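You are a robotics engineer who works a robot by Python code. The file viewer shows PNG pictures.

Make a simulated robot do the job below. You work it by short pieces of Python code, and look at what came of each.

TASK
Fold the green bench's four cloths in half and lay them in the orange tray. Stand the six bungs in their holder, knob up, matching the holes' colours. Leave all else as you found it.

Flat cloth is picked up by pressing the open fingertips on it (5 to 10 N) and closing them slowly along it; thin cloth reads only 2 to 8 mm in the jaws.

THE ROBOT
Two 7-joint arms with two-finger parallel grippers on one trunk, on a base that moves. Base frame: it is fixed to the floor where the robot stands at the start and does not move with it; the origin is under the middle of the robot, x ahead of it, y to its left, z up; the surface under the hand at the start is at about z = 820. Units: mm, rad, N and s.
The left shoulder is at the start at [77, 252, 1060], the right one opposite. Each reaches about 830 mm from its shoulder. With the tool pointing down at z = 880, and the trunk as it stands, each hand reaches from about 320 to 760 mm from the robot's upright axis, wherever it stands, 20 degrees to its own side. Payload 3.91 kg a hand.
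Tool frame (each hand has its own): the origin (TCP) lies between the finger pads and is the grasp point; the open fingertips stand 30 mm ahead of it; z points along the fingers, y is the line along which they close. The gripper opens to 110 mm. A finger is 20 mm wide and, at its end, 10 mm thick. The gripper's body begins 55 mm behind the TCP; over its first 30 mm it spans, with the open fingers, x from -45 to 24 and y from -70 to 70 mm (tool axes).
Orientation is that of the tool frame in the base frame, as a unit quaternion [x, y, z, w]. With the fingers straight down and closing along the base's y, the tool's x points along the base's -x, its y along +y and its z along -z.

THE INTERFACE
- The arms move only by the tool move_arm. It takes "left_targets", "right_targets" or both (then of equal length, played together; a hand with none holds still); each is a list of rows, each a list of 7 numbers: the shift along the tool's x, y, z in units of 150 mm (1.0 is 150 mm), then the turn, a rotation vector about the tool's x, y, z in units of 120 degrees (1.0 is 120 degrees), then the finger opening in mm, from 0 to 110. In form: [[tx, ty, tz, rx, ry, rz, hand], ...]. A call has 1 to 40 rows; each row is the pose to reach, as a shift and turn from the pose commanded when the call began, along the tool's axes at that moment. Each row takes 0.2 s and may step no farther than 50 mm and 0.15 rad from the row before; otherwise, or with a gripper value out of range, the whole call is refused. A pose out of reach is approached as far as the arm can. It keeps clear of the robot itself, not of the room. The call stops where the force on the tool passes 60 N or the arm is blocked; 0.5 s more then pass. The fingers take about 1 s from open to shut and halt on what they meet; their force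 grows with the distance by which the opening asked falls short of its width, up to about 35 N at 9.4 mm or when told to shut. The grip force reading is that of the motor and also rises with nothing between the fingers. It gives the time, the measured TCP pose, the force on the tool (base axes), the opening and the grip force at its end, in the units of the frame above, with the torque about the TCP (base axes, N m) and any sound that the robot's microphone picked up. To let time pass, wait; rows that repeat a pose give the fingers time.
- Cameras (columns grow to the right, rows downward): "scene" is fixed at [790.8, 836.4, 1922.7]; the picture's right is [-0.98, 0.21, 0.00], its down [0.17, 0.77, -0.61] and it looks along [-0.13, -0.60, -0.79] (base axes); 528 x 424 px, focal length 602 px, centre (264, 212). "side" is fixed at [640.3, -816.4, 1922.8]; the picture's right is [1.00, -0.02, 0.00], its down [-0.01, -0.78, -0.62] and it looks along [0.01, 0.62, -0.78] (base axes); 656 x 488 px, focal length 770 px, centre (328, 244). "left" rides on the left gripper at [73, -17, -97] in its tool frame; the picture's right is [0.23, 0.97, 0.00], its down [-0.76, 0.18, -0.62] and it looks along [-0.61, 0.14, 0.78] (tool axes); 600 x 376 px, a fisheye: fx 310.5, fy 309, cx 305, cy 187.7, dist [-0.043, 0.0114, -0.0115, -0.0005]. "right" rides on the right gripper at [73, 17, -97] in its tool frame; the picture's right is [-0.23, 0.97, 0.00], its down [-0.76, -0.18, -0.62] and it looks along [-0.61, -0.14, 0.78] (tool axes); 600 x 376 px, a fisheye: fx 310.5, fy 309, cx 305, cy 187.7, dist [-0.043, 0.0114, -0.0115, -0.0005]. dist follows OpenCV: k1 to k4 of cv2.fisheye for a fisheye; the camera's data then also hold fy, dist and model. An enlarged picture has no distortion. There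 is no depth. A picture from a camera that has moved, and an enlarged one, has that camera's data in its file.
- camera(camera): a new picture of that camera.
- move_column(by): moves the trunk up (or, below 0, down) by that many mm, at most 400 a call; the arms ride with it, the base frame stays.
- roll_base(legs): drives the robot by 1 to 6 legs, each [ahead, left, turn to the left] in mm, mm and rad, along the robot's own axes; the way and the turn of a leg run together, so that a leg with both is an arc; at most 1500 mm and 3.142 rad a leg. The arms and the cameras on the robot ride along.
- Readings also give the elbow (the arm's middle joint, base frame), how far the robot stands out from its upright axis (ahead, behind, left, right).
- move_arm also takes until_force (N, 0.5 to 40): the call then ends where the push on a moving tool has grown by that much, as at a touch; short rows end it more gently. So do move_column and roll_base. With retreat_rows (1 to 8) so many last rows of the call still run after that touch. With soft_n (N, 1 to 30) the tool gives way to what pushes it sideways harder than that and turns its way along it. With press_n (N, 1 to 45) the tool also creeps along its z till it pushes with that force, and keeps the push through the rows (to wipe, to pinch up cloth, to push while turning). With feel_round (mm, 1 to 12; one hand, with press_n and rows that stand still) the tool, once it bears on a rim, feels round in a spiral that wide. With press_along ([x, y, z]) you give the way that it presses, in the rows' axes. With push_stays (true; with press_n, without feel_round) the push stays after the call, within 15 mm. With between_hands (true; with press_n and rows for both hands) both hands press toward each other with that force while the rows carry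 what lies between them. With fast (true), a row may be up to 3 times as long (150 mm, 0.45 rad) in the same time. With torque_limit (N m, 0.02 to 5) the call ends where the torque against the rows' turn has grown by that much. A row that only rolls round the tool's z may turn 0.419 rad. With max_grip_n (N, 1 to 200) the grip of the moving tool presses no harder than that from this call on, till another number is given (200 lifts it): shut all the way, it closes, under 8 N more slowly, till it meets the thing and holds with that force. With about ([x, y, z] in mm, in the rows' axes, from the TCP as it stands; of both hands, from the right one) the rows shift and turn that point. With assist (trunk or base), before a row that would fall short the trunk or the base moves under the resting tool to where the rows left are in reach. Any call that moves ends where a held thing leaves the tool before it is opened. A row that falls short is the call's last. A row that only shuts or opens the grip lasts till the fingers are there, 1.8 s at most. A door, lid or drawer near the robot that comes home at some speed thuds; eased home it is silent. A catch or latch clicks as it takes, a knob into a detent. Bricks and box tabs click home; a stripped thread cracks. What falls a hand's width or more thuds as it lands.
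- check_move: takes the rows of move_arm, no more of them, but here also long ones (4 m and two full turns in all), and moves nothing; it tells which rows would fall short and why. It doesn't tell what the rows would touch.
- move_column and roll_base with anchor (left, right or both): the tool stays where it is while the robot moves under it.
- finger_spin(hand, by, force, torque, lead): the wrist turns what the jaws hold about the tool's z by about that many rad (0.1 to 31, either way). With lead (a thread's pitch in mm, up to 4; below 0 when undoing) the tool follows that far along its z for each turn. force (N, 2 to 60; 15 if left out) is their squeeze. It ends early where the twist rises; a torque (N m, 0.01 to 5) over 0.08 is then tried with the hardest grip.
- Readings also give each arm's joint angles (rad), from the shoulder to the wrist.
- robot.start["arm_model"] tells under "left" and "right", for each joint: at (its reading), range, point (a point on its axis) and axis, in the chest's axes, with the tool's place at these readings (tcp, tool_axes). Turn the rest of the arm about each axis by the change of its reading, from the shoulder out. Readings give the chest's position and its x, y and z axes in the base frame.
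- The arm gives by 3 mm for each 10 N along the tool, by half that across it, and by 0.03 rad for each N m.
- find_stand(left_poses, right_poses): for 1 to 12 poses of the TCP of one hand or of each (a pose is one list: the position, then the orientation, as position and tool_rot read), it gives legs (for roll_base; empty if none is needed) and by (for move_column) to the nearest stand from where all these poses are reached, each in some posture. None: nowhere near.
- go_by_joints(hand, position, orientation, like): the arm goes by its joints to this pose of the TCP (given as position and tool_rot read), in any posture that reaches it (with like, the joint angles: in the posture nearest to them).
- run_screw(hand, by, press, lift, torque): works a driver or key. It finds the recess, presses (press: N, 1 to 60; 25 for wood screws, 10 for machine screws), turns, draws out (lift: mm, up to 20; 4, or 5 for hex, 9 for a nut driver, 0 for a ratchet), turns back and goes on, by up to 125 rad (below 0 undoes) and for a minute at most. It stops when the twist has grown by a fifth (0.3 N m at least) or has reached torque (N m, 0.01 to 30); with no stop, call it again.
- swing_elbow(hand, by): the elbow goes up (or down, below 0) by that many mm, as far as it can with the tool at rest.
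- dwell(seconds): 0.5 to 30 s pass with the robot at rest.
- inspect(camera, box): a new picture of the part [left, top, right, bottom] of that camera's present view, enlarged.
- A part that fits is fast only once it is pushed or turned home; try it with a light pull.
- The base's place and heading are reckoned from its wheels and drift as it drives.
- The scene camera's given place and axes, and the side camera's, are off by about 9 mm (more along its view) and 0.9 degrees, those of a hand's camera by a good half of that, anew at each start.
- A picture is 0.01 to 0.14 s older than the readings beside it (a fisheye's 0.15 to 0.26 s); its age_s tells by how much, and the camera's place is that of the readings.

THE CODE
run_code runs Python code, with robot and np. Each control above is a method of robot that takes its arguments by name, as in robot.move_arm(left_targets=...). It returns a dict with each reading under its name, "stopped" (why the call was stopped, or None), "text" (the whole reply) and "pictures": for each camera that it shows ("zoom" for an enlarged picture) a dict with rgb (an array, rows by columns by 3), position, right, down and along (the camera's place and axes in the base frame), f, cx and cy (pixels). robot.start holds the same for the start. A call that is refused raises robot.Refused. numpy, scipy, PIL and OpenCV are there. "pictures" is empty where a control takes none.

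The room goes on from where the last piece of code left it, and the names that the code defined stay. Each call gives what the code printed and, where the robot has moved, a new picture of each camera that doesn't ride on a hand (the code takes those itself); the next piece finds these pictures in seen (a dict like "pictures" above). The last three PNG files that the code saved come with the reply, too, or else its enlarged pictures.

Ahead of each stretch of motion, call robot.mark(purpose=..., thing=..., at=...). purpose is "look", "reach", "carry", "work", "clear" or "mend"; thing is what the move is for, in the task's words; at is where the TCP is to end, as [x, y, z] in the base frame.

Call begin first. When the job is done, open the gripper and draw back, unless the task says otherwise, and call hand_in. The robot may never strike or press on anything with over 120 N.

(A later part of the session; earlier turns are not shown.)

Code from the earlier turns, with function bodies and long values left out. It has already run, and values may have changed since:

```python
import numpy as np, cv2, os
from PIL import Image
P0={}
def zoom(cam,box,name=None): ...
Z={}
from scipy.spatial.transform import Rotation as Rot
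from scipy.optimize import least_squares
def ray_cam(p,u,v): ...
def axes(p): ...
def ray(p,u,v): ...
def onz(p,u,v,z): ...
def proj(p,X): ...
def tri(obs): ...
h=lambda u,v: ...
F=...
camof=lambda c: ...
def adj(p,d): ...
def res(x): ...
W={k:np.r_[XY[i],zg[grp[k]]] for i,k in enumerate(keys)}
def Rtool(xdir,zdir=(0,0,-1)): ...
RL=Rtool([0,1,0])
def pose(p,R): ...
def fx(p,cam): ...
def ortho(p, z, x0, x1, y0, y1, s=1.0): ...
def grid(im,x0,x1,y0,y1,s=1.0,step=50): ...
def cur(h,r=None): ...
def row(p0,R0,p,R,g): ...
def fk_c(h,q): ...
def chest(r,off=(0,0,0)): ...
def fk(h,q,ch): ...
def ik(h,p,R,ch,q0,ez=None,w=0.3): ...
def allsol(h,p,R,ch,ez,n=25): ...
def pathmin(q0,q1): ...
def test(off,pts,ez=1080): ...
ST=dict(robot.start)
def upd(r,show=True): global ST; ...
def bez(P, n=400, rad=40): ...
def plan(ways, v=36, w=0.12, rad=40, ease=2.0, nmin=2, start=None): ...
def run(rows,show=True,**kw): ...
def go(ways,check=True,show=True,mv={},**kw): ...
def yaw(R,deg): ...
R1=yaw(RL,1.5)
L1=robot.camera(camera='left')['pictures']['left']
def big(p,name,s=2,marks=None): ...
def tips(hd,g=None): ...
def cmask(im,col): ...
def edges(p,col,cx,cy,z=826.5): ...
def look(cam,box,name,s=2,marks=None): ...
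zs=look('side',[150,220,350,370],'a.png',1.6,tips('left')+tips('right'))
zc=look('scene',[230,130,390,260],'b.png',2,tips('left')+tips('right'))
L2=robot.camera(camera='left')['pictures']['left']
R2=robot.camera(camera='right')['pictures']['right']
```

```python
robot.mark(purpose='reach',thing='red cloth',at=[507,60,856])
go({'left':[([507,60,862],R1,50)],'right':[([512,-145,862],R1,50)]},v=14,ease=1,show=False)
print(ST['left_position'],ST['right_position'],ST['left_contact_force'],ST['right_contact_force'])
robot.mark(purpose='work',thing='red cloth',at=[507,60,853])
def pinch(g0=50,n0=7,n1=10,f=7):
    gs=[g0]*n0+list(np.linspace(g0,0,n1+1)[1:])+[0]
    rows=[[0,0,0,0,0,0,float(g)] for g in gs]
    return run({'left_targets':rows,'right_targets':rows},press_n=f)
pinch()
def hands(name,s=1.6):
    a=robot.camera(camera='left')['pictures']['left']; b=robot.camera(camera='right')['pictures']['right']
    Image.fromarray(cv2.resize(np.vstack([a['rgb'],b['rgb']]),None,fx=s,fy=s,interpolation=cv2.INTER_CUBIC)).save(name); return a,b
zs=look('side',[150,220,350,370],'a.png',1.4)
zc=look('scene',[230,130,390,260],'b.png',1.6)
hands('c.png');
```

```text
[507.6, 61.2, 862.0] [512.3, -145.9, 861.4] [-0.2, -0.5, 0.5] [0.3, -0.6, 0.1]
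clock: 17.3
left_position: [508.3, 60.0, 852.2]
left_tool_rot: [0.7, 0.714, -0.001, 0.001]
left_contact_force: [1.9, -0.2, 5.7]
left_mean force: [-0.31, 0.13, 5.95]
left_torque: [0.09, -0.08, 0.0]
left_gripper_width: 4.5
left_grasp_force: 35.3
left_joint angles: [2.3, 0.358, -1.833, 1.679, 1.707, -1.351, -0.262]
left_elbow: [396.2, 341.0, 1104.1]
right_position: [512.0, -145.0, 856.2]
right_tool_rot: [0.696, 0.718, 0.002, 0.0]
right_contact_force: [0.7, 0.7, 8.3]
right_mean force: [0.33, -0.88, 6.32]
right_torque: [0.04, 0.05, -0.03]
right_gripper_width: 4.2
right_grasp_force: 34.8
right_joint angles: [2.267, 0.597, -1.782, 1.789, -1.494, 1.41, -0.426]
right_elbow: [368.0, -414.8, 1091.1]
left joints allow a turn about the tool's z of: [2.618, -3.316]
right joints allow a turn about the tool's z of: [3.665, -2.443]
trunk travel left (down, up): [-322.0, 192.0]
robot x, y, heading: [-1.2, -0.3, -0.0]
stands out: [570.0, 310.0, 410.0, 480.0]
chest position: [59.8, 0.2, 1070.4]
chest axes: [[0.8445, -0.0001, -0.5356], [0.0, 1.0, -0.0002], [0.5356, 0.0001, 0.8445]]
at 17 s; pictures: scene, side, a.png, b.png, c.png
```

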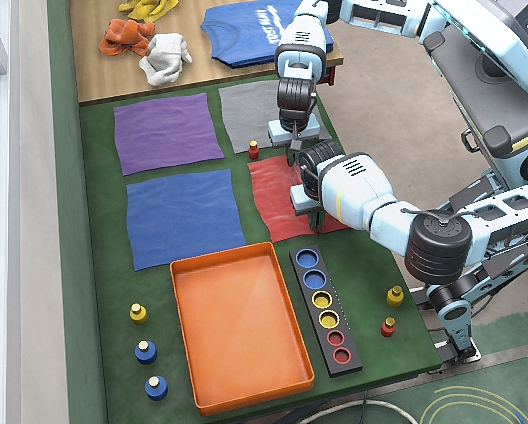

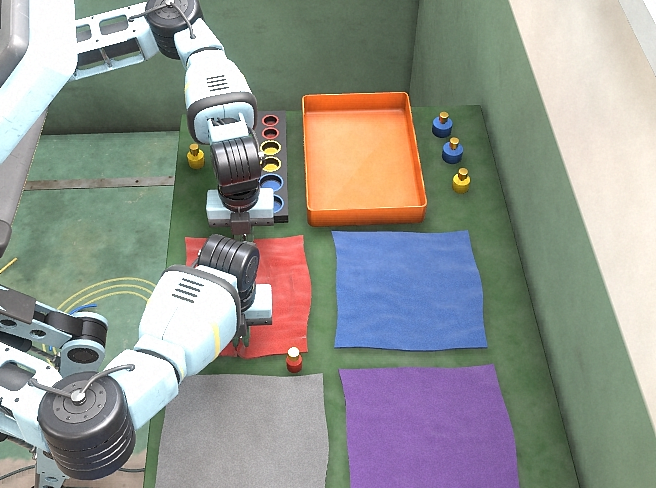

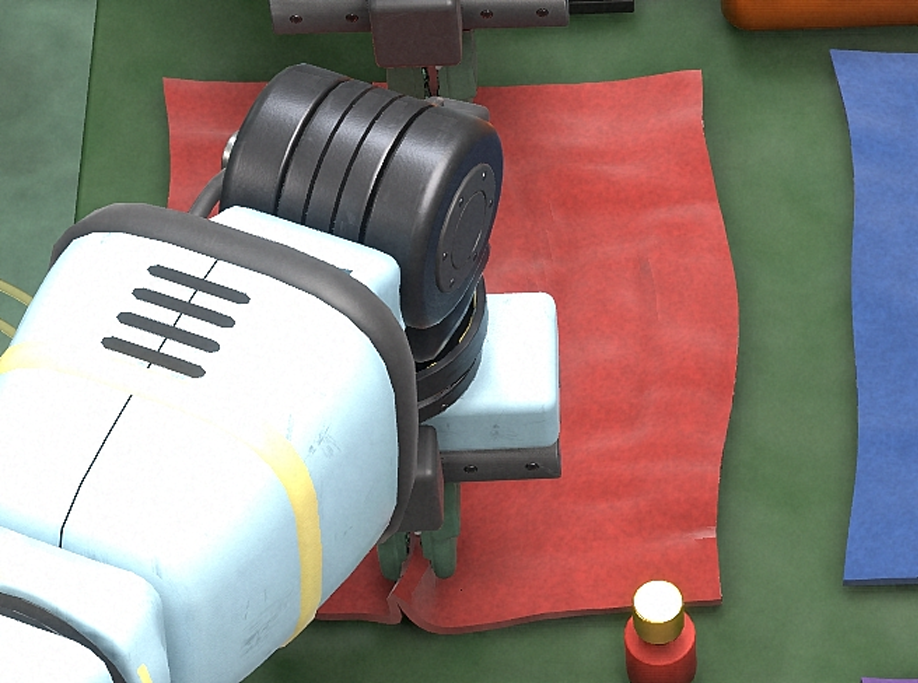

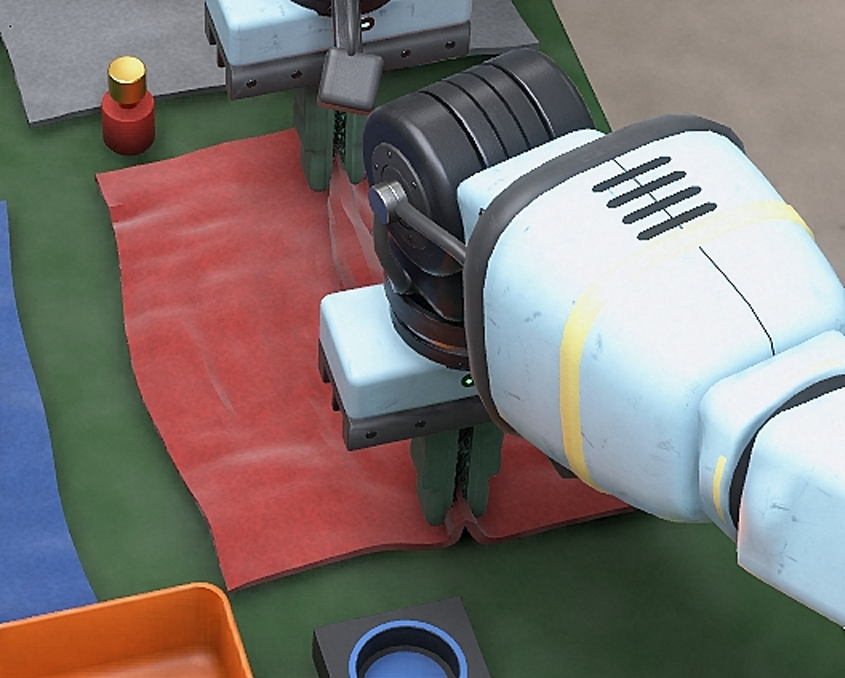

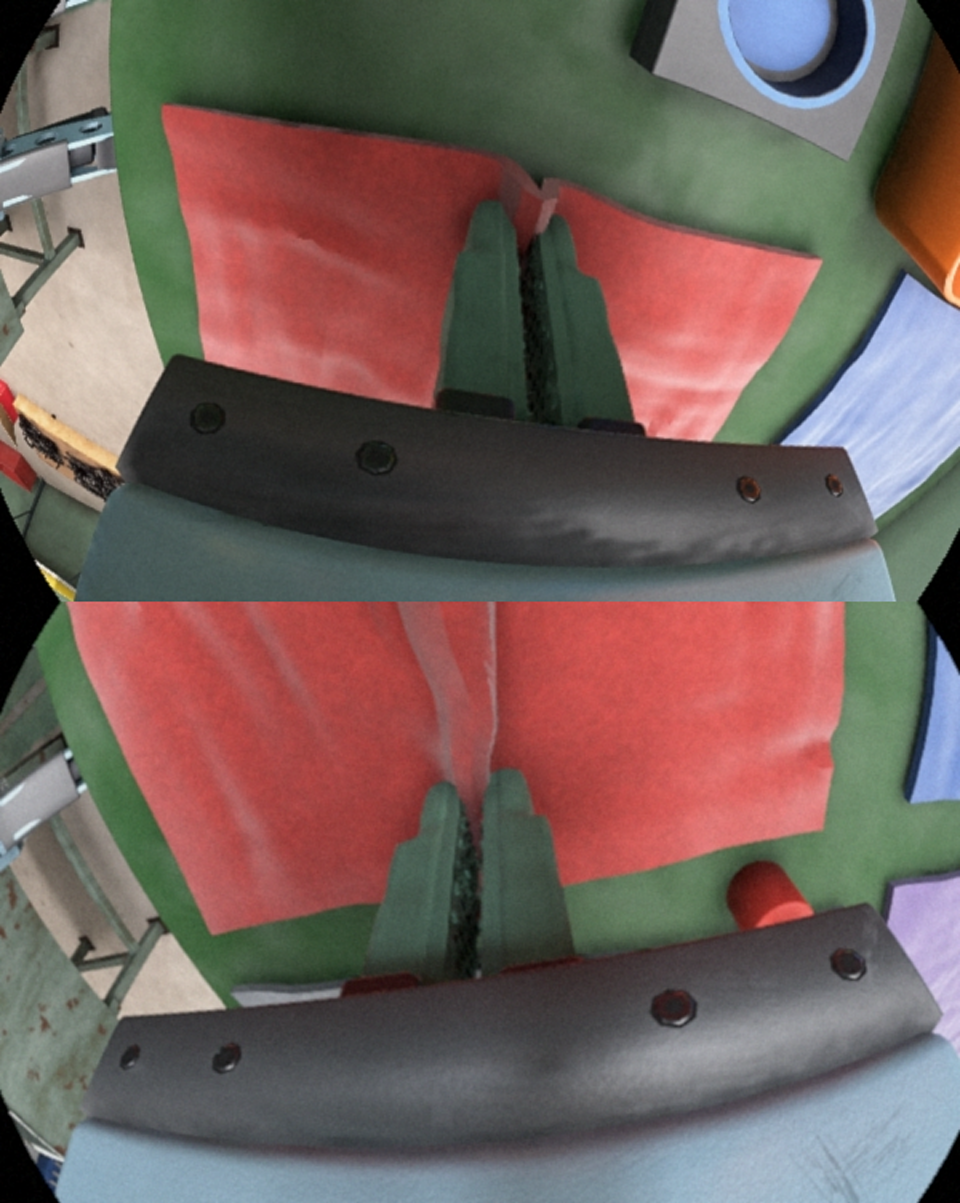

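```python
DZ={'left':-2.,'right':2.}   # told height for equal true height
def pair(x,y,z,g,a=1.5,half=102.5,R=None):
    u=np.array([-np.sin(np.radians(a)),np.cos(np.radians(a)),0]); R=yaw(RL if R is None else R,a); c=np.array([x,y,z],float)
    return (c+u*half+[0,0,DZ['left']],R,g),(c-u*half+[0,0,DZ['right']],R,g)
def both(lst):
    L=[pair(*a[:4],**(a[4] if len(a)>4 else {})) for a in lst]
    return {'left':[l[0] for l in L],'right':[l[1] for l in L]}
robot.mark(purpose='work',thing='red cloth',at=[530,140,1028])
go(both([(510,-32,890,0),(510,-15,985,0),(530,40,1030,0)]),v=22,rad=40)
zs=look('side',[150,100,350,370],'a.png',1.6)
zc=look('scene',[210,100,400,290],'b.png',1.8)
hands('c.png');
```

```text
clock: 20.1
left_position: [526.6, 142.9, 1025.4]
left_tool_rot: [0.695, 0.719, 0.001, -0.002]
left_contact_force: [-0.4, -1.0, -0.2]
left_torque: [0.02, -0.05, -0.02]
left_gripper_width: 4.5
left_grasp_force: 35.1
left_joint angles: [2.546, 0.534, -1.679, 1.606, 1.925, -1.667, -0.469]
left_elbow: [355.0, 396.1, 1177.0]
right_position: [532.8, -63.0, 1028.3]
right_tool_rot: [0.697, 0.718, -0.002, 0.001]
right_contact_force: [0.1, 0.0, -0.2]
right_torque: [0.12, 0.01, 0.0]
right_gripper_width: 4.2
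right_grasp_force: 35.1
right_joint angles: [2.499, 0.318, -1.609, 1.452, -1.237, 1.688, -0.454]
right_elbow: [382.0, -328.0, 1174.0]
left joints allow a turn about the tool's z of: [2.618, -3.665]
right joints allow a turn about the tool's z of: [3.665, -2.618]
trunk travel left (down, up): [-322.0, 192.0]
robot x, y, heading: [-1.2, -0.3, -0.0]
stands out: [590.0, 310.0, 470.0, 390.0]
chest position: [60.4, 0.2, 1070.1]
chest axes: [[0.8442, -0.0001, -0.5361], [0.0001, 1.0, 0.0], [0.5361, 0.0, 0.8442]]
at 21 s; pictures: scene, side, a.png, b.png, c.png
```

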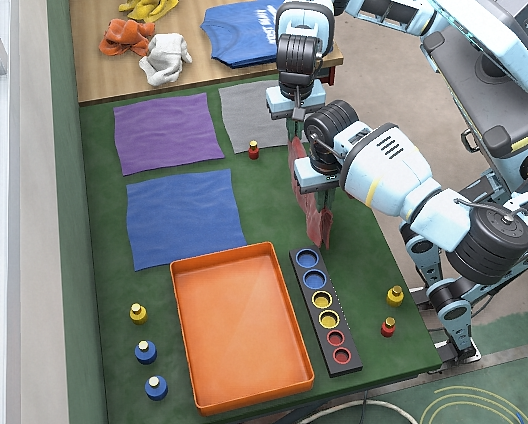

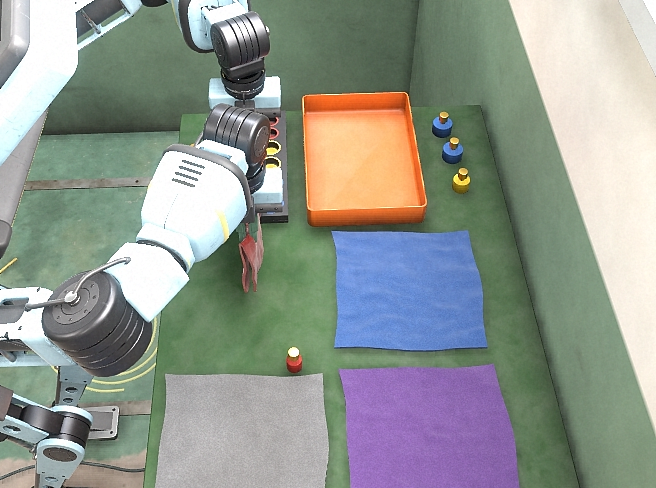

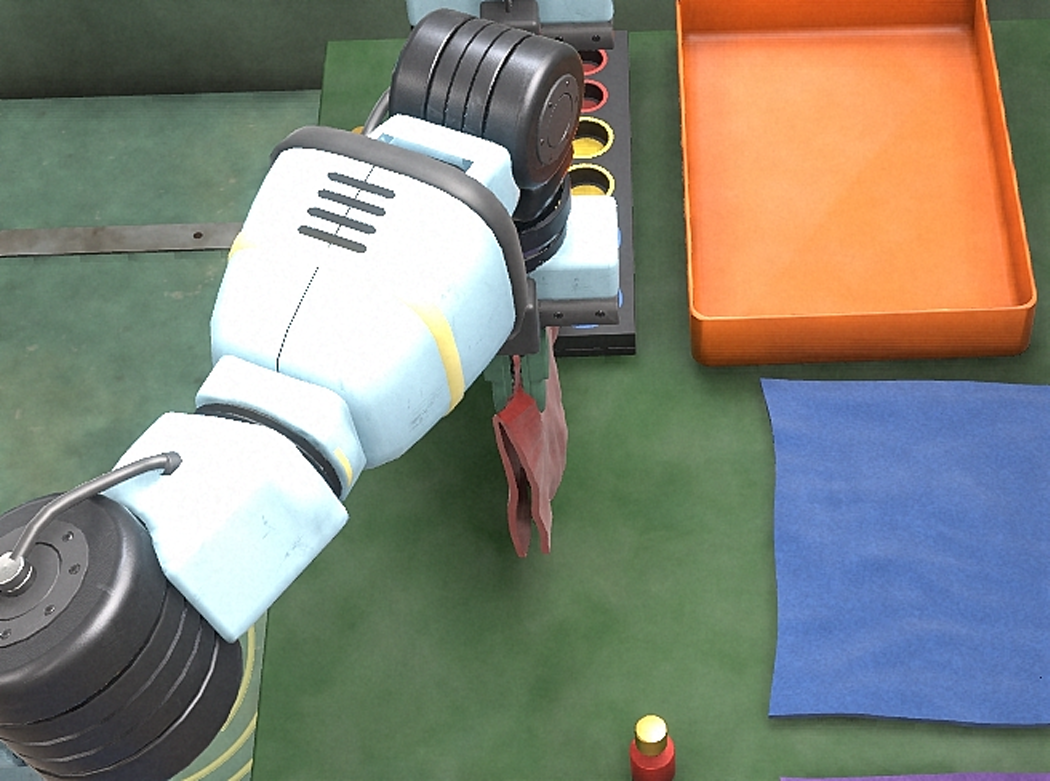

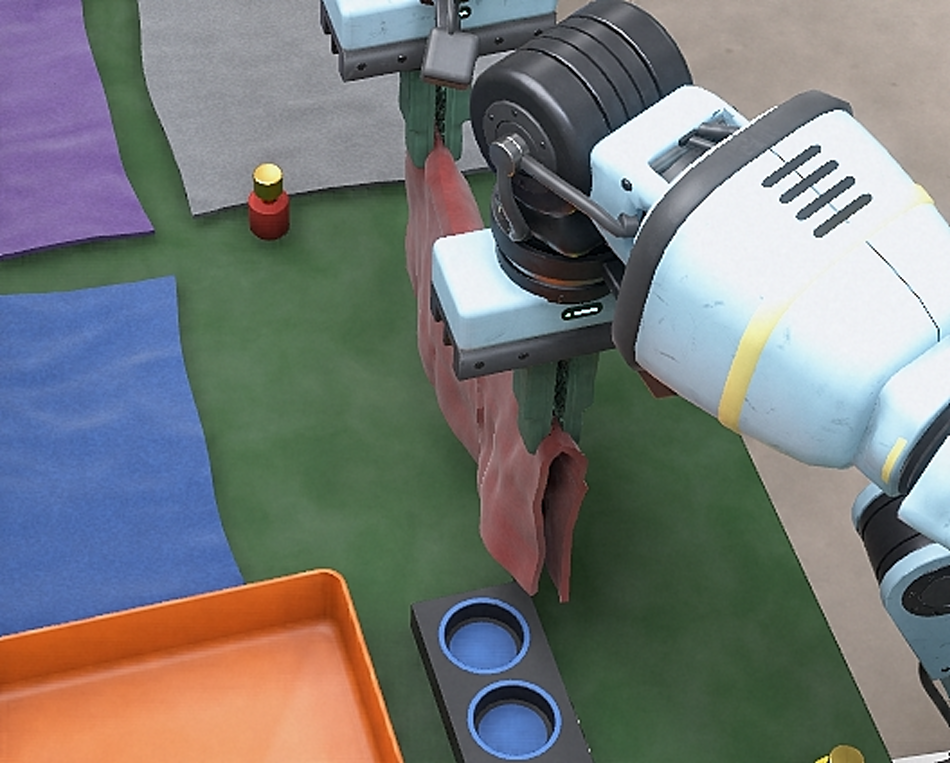

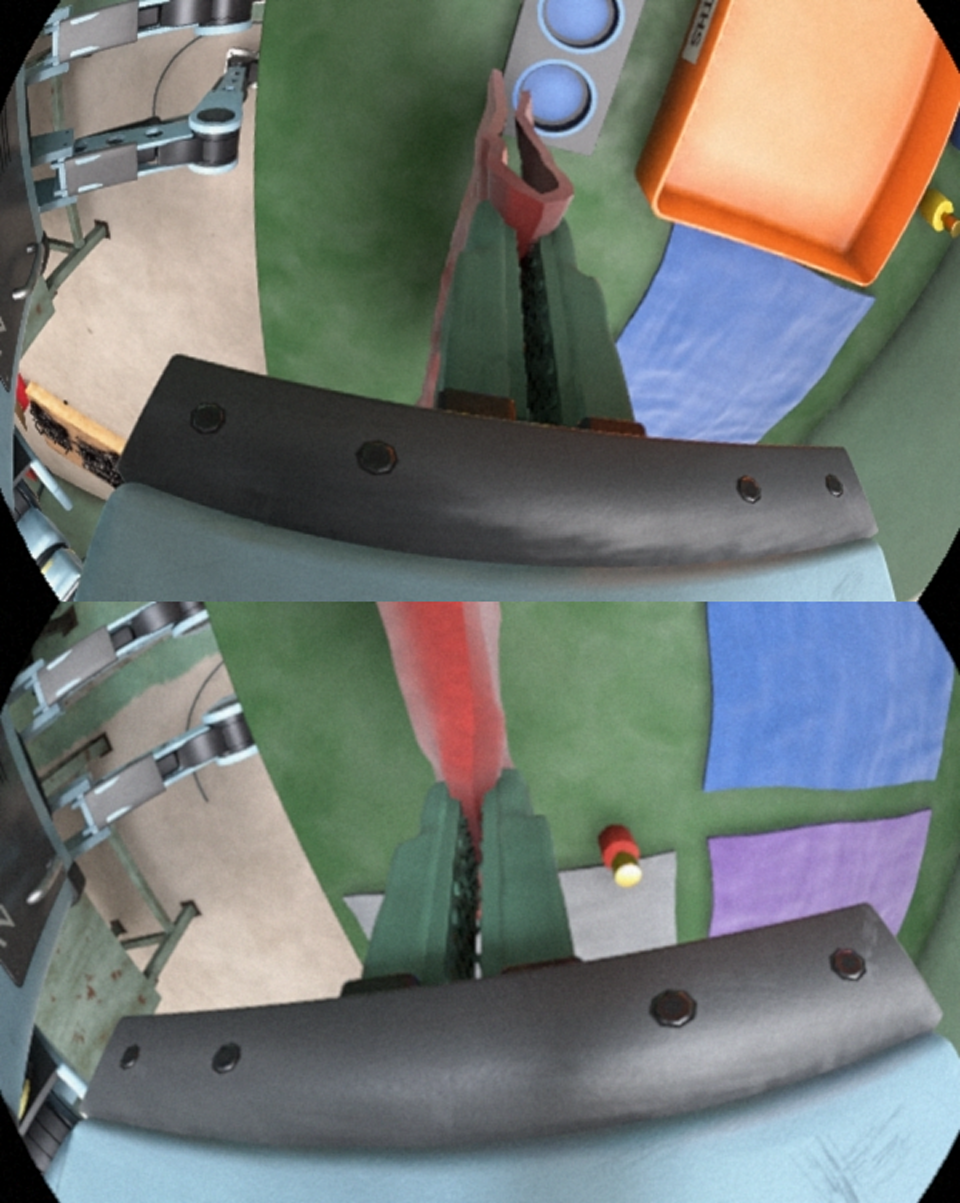

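```python
def ony(p,u,v,y):
    o,d=ray(p,u,v); return o+d*(y-o[1])/d[1]
hs=lambda u,v,s:((u+.5)/s-.5,(v+.5)/s-.5)
lo=[ony(zs,*hs(522,557,1.6),-84),ony(zs,*hs(546,553,1.6),-84),ony(zc,*hs(534,595,1.8),168),ony(zc,*hs(564,602,1.8),168)]
print(np.array(lo))
if min(l[2] for l in lo)>876:
    robot.mark(purpose='carry',thing='red cloth',at=[767,273,1026])
    upd(robot.roll_base(legs=[[240,130,0]]))
    zs=look('side',[230,40,480,290],'a.png',1.6,tips('left')+tips('right'))
    zc=look('scene',[110,150,360,400],'b.png',1.8,tips('left')+tips('right'))
    hands('c.png');
```

```text
[[522.6 -84.  887.8]
 [536.5 -84.  891.4]
 [529.4 168.  893. ]
 [512.3 168.  881.2]]
clock: 23.3
left_position: [767.5, 275.1, 1024.6]
left_tool_rot: [0.695, 0.719, 0.001, -0.002]
left_contact_force: [-0.5, -0.6, 0.1]
left_torque: [-0.01, -0.06, -0.02]
left_gripper_width: 4.5
left_grasp_force: 35.2
left_joint angles: [2.546, 0.532, -1.679, 1.606, 1.923, -1.667, -0.468]
left_elbow: [596.0, 527.9, 1177.1]
right_position: [774.1, 69.6, 1028.1]
right_tool_rot: [0.697, 0.718, -0.002, 0.001]
right_contact_force: [0.1, -0.2, 0.0]
right_torque: [0.12, 0.02, -0.02]
right_gripper_width: 4.2
right_grasp_force: 34.6
right_joint angles: [2.499, 0.319, -1.609, 1.454, -1.237, 1.688, -0.452]
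right_elbow: [623.0, -195.0, 1173.9]
trunk travel left (down, up): [-322.0, 192.0]
robot x, y, heading: [240.4, 127.6, -0.001]
stands out: [590.0, 310.0, 470.0, 390.0]
chest position: [301.5, 132.2, 1070.3]
chest axes: [[0.844, 0.0009, -0.5363], [-0.0011, 1.0, -0.0001], [0.5363, 0.0007, 0.844]]
at 24 s; pictures: scene, side, a.png, b.png, c.png
```

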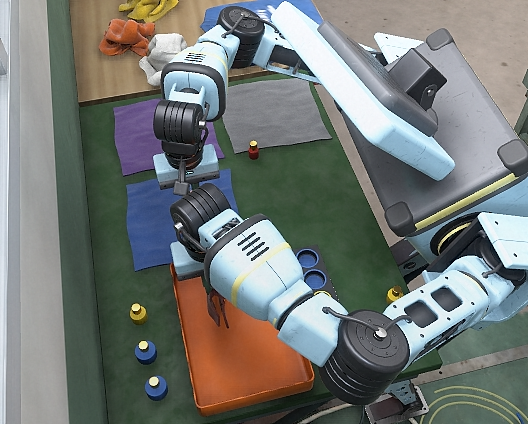

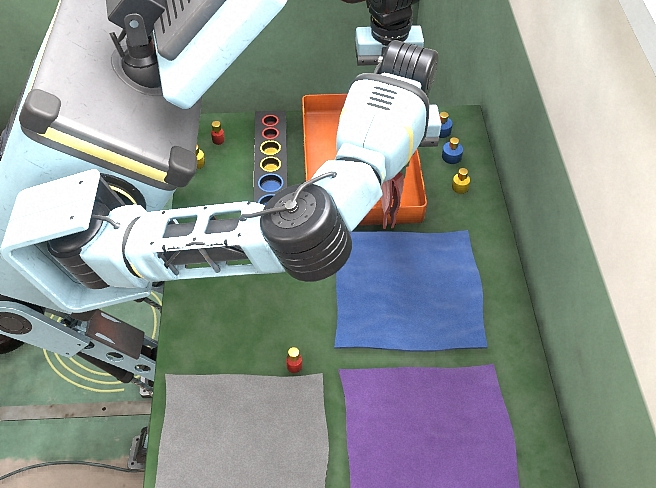

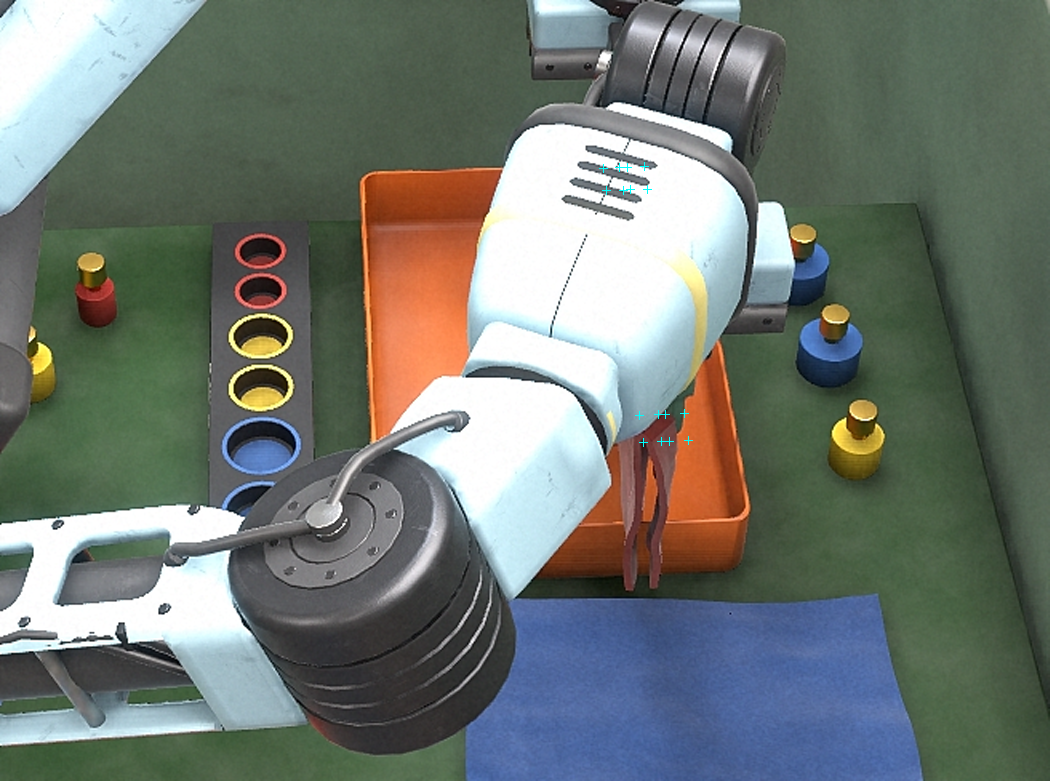

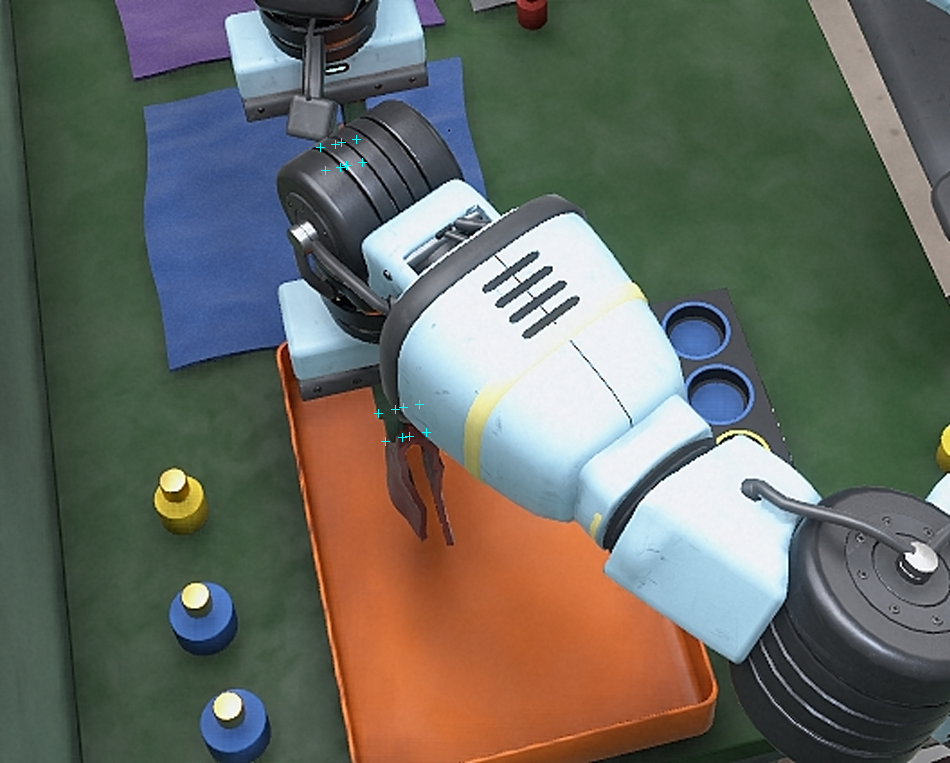

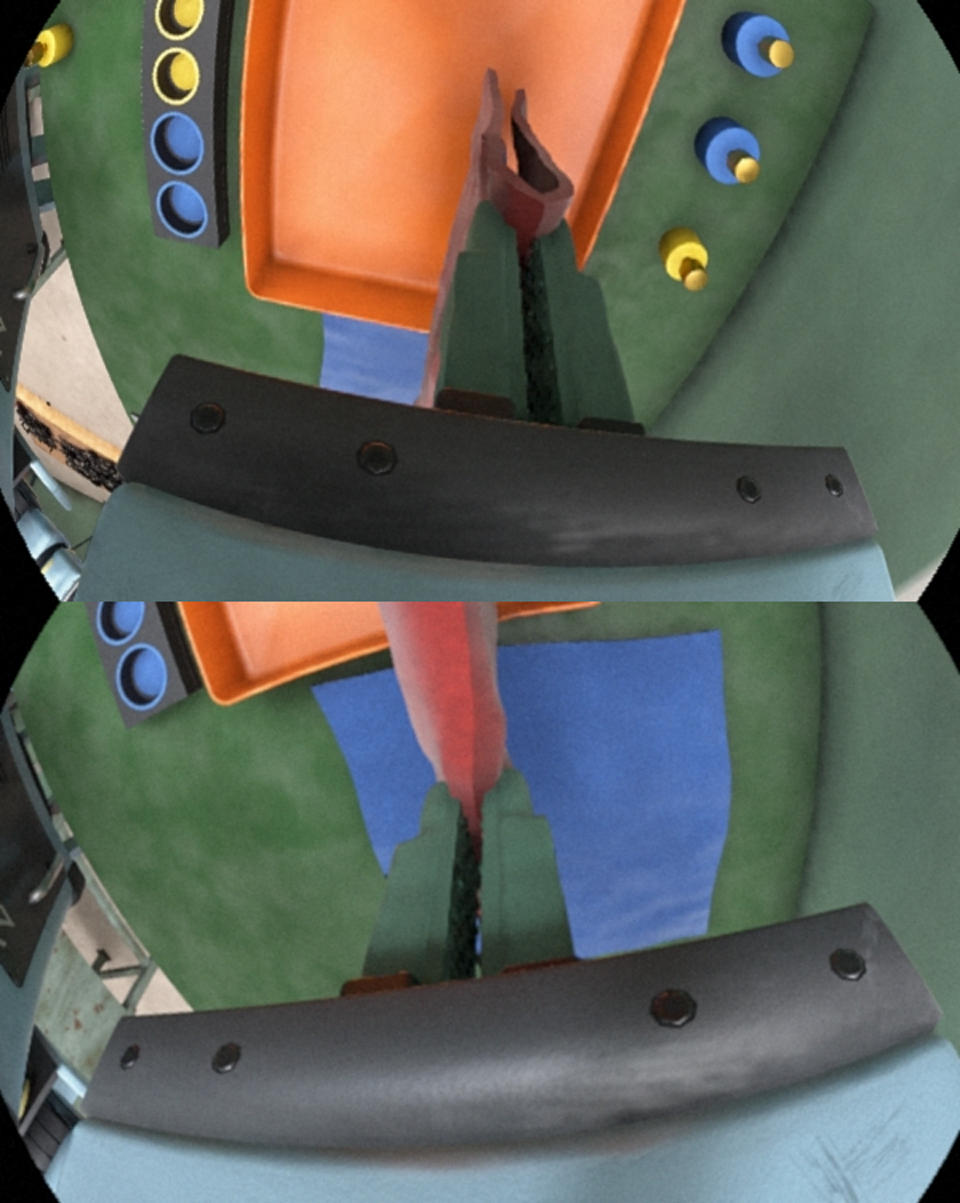

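```python
L3,R3=robot.camera(camera='left')['pictures']['left'],robot.camera(camera='right')['pictures']['right']
W['redNW']=np.array([374.6,84.4,826.5])
def toolof(p,hd):
    # tool pose implied by a hand picture's nominal camera data
    s=1 if hd=='left' else -1
    p0=P0[hd]; tp,tR=cur(hd,robot.start); Cc=tR.as_matrix().T@axes(p0); oc=tR.inv().apply(p0['position']-tp)
    Rm=axes(p)@np.linalg.inv(Cc); R=Rot.from_matrix(Rm); return np.array(p['position'])-R.apply(oc),R
def hcam(p,hd,m,e):
    # m: mount error (tool axes), e: true minus told tool pose (base axes)
    tp,R=toolof(p,hd); q=adj(p,np.r_[R.apply(m[:3]),R.apply(m[3:])])
    Re=Rot.from_rotvec(e[3:]); q['position']=tp+e[:3]+Re.apply(q['position']-tp)
    for a in('right','down','along'): q[a]=Re.apply(q[a])
    return q
s16=lambda u,v:hs(u,v,1.6); s16r=lambda u,v:hs(u,v-601.6,1.6)
OBS=[
('left',P0['left'],{k:o[1:] for k in F for o in F[k] if o[0]=='L'},3),
('right',P0['right'],{k:o[1:] for k in F for o in F[k] if o[0]=='R'},3),
('left',L1,{'hY2':h(778,41),'hB1':h(749.5,126),'hB2':h(720,215),'holdSW':h(653,247),'holdSE':h(755,271),'redNE':h(793,321),'trSW':h(822,330),'trSE':h(1050,394),'blueNE':h(1065,400),'y2':h(1158,325)},3),
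('left',L2,{'redNW':s16(170,76),'redNE':s16(820,229),'blueNW':s16(873,237),'holdSW':s16(630,52),'holdSE':s16(803,127)},3),
('right',R2,{'redSW':s16r(215,914),'redSE':s16r(833,809),'blueSW':s16r(880,785),'purNW':s16r(867,863),'greyNE':s16r(823,887)},3),
('left',L3,{'hB2':s16(183,208),'hB1':s16(178,143),'hY2':s16(176,76),'b1':s16(780,53),'b2':s16(745,169),'y2':s16(694,278),'trSW':s16(251,295)},15),
('right',R3,{'hB2':s16r(142,678),'hB1':s16r(121,618),'trSW':s16r(220,702),'blueNW':s16r(312,686),'blueNE':s16r(720,631)},15),
]
def resm(x):
    M={'left':x[:6],'right':x[6:12]}; E=x[12:].reshape(-1,6); r=[]
    for (hd,p,o,sp),e in zip(OBS,E):
        q=hcam(p,hd,M[hd],e)
        for k,uv in o.items():
            d=np.linalg.norm(W[k]-q['position']); r+=list((proj(q,W[k])-uv)/np.hypot(0.7,310/d*1.0))
        r+=list(e[:3]/sp)+list(e[3:]/0.008)
    for m in M.values(): r+=list(m[:3]/3.5)+list(m[3:]/0.006)
    return np.array(r)
s=least_squares(resm,np.zeros(12+6*len(OBS)),x_scale='jac')
MT={'left':s.x[:6],'right':s.x[6:12]}
pe=lambda e:np.r_[e[:3],np.degrees(e[3:])]
print('mount',pe(MT['left']),pe(MT['right']),np.sqrt(np.mean(s.fun**2)),np.abs(s.fun).max())
for o,e in zip(OBS,s.x[12:].reshape(-1,6)): print(o[0],pe(e))
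# fingertip corners as the hand cameras should see them
for hd,p,g in(('left',P0['left'],110),('left',L2,49.8),('right',P0['right'],110),('right',R2,49.2)):
    tp,R=toolof(p,hd)
    pts=np.array([tp+R.apply([a,sg*g/2,30]) for sg in(-1,1) for a in(10,-10)])
    print(hd,g,((proj(p,pts)+.5)*2-.5).ravel(),((proj(hcam(p,hd,MT[hd],np.zeros(6)),pts)+.5)*2-.5).ravel())
```

```text
mount [ 0.5 -6.9  0.5  0.5 -0.3  0. ] [-3.4  1.4  4.   0.1 -0.1 -0.2] 0.6921188977750252 2.4631712671348884
left [-2.   1.1  0.4 -0.3 -0.  -0.1]
right [ 1.3  5.4  0.7  0.1 -0.   0.1]
left [-3.5 -1.1 -0.  -0.3  0.2  0. ]
left [-2.5 -0.7 -0.9 -0.1  0.1  0.1]
right [-4.2 -1.3 -3.7 -0.1  0.2  0.1]
left [-5.   1.4  3.  -0.1  0.   0.1]
right [-6.2  2.2  0.  -0.1  0.1  0. ]
left 110 [384.6 214.8 381.3 287.  829.8 306.  799.7 367. ] [416.8 219.3 411.6 291.6 857.2 314.1 826.  373.5]
left 49.8 [509.9 235.5 498.2 307.6 719.6 278.8 694.3 345.2] [544.3 241.8 530.2 313.3 751.1 286.8 724.2 351.8]
right 110 [389.8 306.  419.8 366.7 833.7 215.2 836.9 287.2] [374.7 302.7 406.  365.2 832.4 209.1 835.7 283.9]
right 49.2 [500.8 278.6 525.9 344.9 707.2 236.1 719.1 307.9] [487.7 274.4 514.1 342.9 701.  230.3 713.5 305. ]
at 26 s; pictures: none, as the robot has not moved
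```

```python
robot.mark(purpose='carry',thing='red cloth',at=[688,269,868])
go(both([(800,262,1028,0),(808,269,978,0),(745,268,915,0),(690,267,868,0)]),v=20,rad=25)
zs=look('side',[270,60,470,260],'a.png',1.6)
zc=look('scene',[140,200,360,420],'b.png',1.8)
hands('c.png');
```

```text
clock: 30.2
left_position: [687.5, 369.8, 866.9]
left_tool_rot: [0.699, 0.715, 0.001, -0.001]
left_contact_force: [-0.4, -0.3, 1.7]
left_torque: [0.03, -0.09, -0.01]
left_gripper_width: 4.5
left_grasp_force: 35.3
left_joint angles: [2.34, 0.934, -1.827, 2.105, 1.628, -1.435, -0.398]
left_elbow: [535.9, 634.9, 1098.1]
right_position: [692.0, 164.4, 870.9]
right_tool_rot: [0.696, 0.718, 0.001, 0.001]
right_contact_force: [0.3, -0.3, 0.6]
right_torque: [0.09, -0.07, -0.02]
right_gripper_width: 4.2
right_grasp_force: 34.8
right_joint angles: [2.304, 0.141, -1.754, 1.695, -1.428, 1.393, -0.075]
right_elbow: [648.1, -137.0, 1110.0]
left joints allow a turn about the tool's z of: [2.618, -3.316]
right joints allow a turn about the tool's z of: [3.142, -2.793]
trunk travel left (down, up): [-322.0, 192.0]
robot x, y, heading: [240.7, 127.7, -0.001]
stands out: [500.0, 310.0, 570.0, 320.0]
chest position: [301.1, 132.1, 1070.8]
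chest axes: [[0.8447, 0.0009, -0.5353], [-0.0011, 1.0, 0.0], [0.5353, 0.0005, 0.8447]]
at 30 s; pictures: scene, side, a.png, b.png, c.png
```

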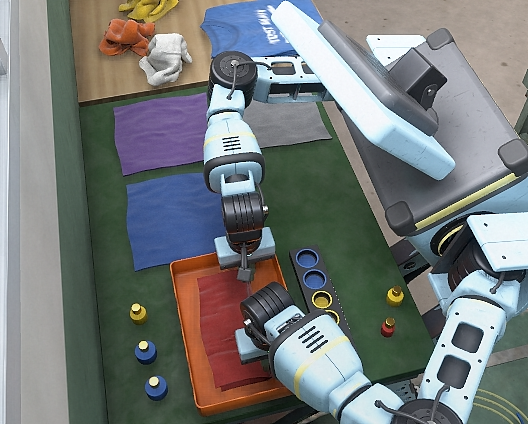

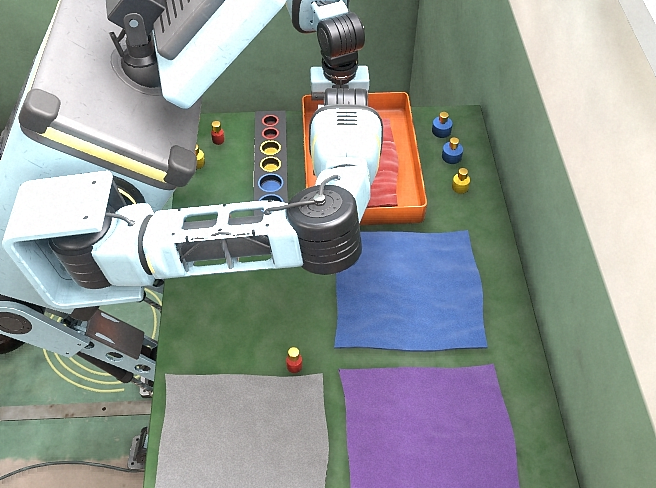

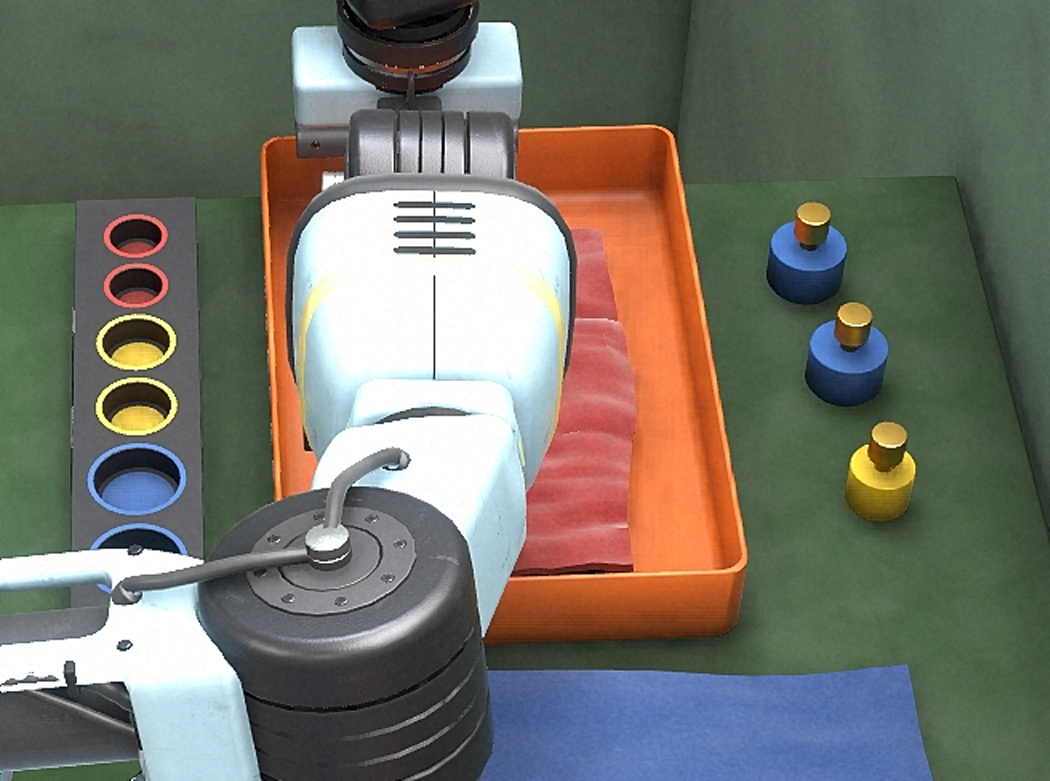

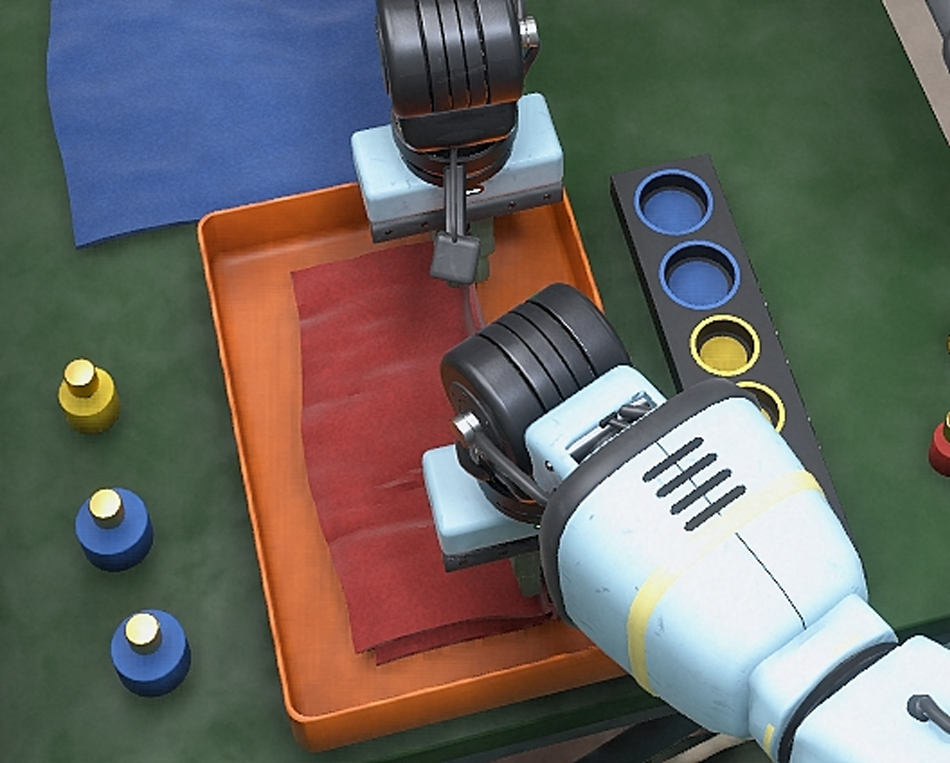

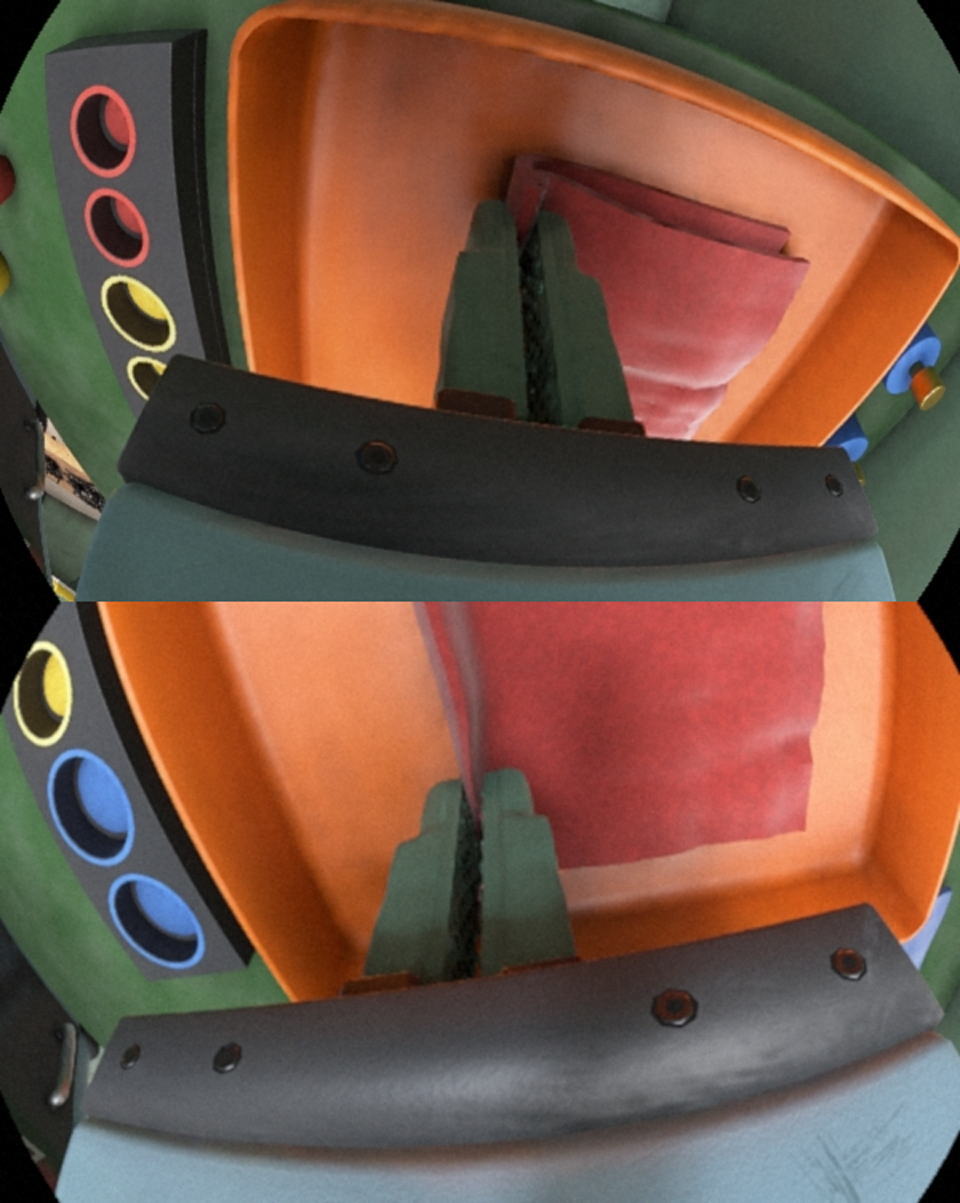

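```python
robot.mark(purpose='clear',thing='red cloth',at=[700,250,945])
go(both([(680,267,870,22),(671,267,875,32),(668,267,895,32)]),v=7,rad=6,ease=1,show=False)
go(both([(670,265,935,36),(700,215,955,44)]),v=30,rad=25,ease=1.5)
zs=look('side',[270,60,470,260],'a.png',1.6)
zc=look('scene',[140,200,360,420],'b.png',1.8)
hands('c.png');
```

```text
clock: 33.2
left_position: [697.8, 317.1, 953.3]
left_tool_rot: [0.697, 0.717, 0.0, -0.001]
left_contact_force: [-0.3, 0.1, 0.2]
left_torque: [0.0, -0.05, -0.01]
left_gripper_width: 42.5
left_grasp_force: 0.1
left_joint angles: [2.484, 0.768, -1.728, 2.009, 1.831, -1.548, -0.326]
left_elbow: [563.9, 595.0, 1142.9]
right_position: [703.1, 111.9, 956.8]
right_tool_rot: [0.699, 0.715, -0.002, -0.002]
right_contact_force: [-0.1, -0.4, -0.2]
right_torque: [0.06, -0.01, 0.0]
right_gripper_width: 42.5
right_grasp_force: 0.1
right_joint angles: [2.421, 0.298, -1.644, 1.744, -1.295, 1.538, -0.161]
right_elbow: [632.9, -189.0, 1149.1]
left joints allow a turn about the tool's z of: [2.618, -3.491]
right joints allow a turn about the tool's z of: [3.491, -2.793]
trunk travel left (down, up): [-322.0, 192.0]
robot x, y, heading: [240.7, 127.8, -0.001]
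stands out: [520.0, 310.0, 530.0, 380.0]
chest position: [301.4, 132.3, 1070.1]
chest axes: [[0.8442, 0.001, -0.536], [-0.0011, 1.0, 0.0], [0.536, 0.0006, 0.8442]]
at 33 s; pictures: scene, side, a.png, b.png, c.png
```

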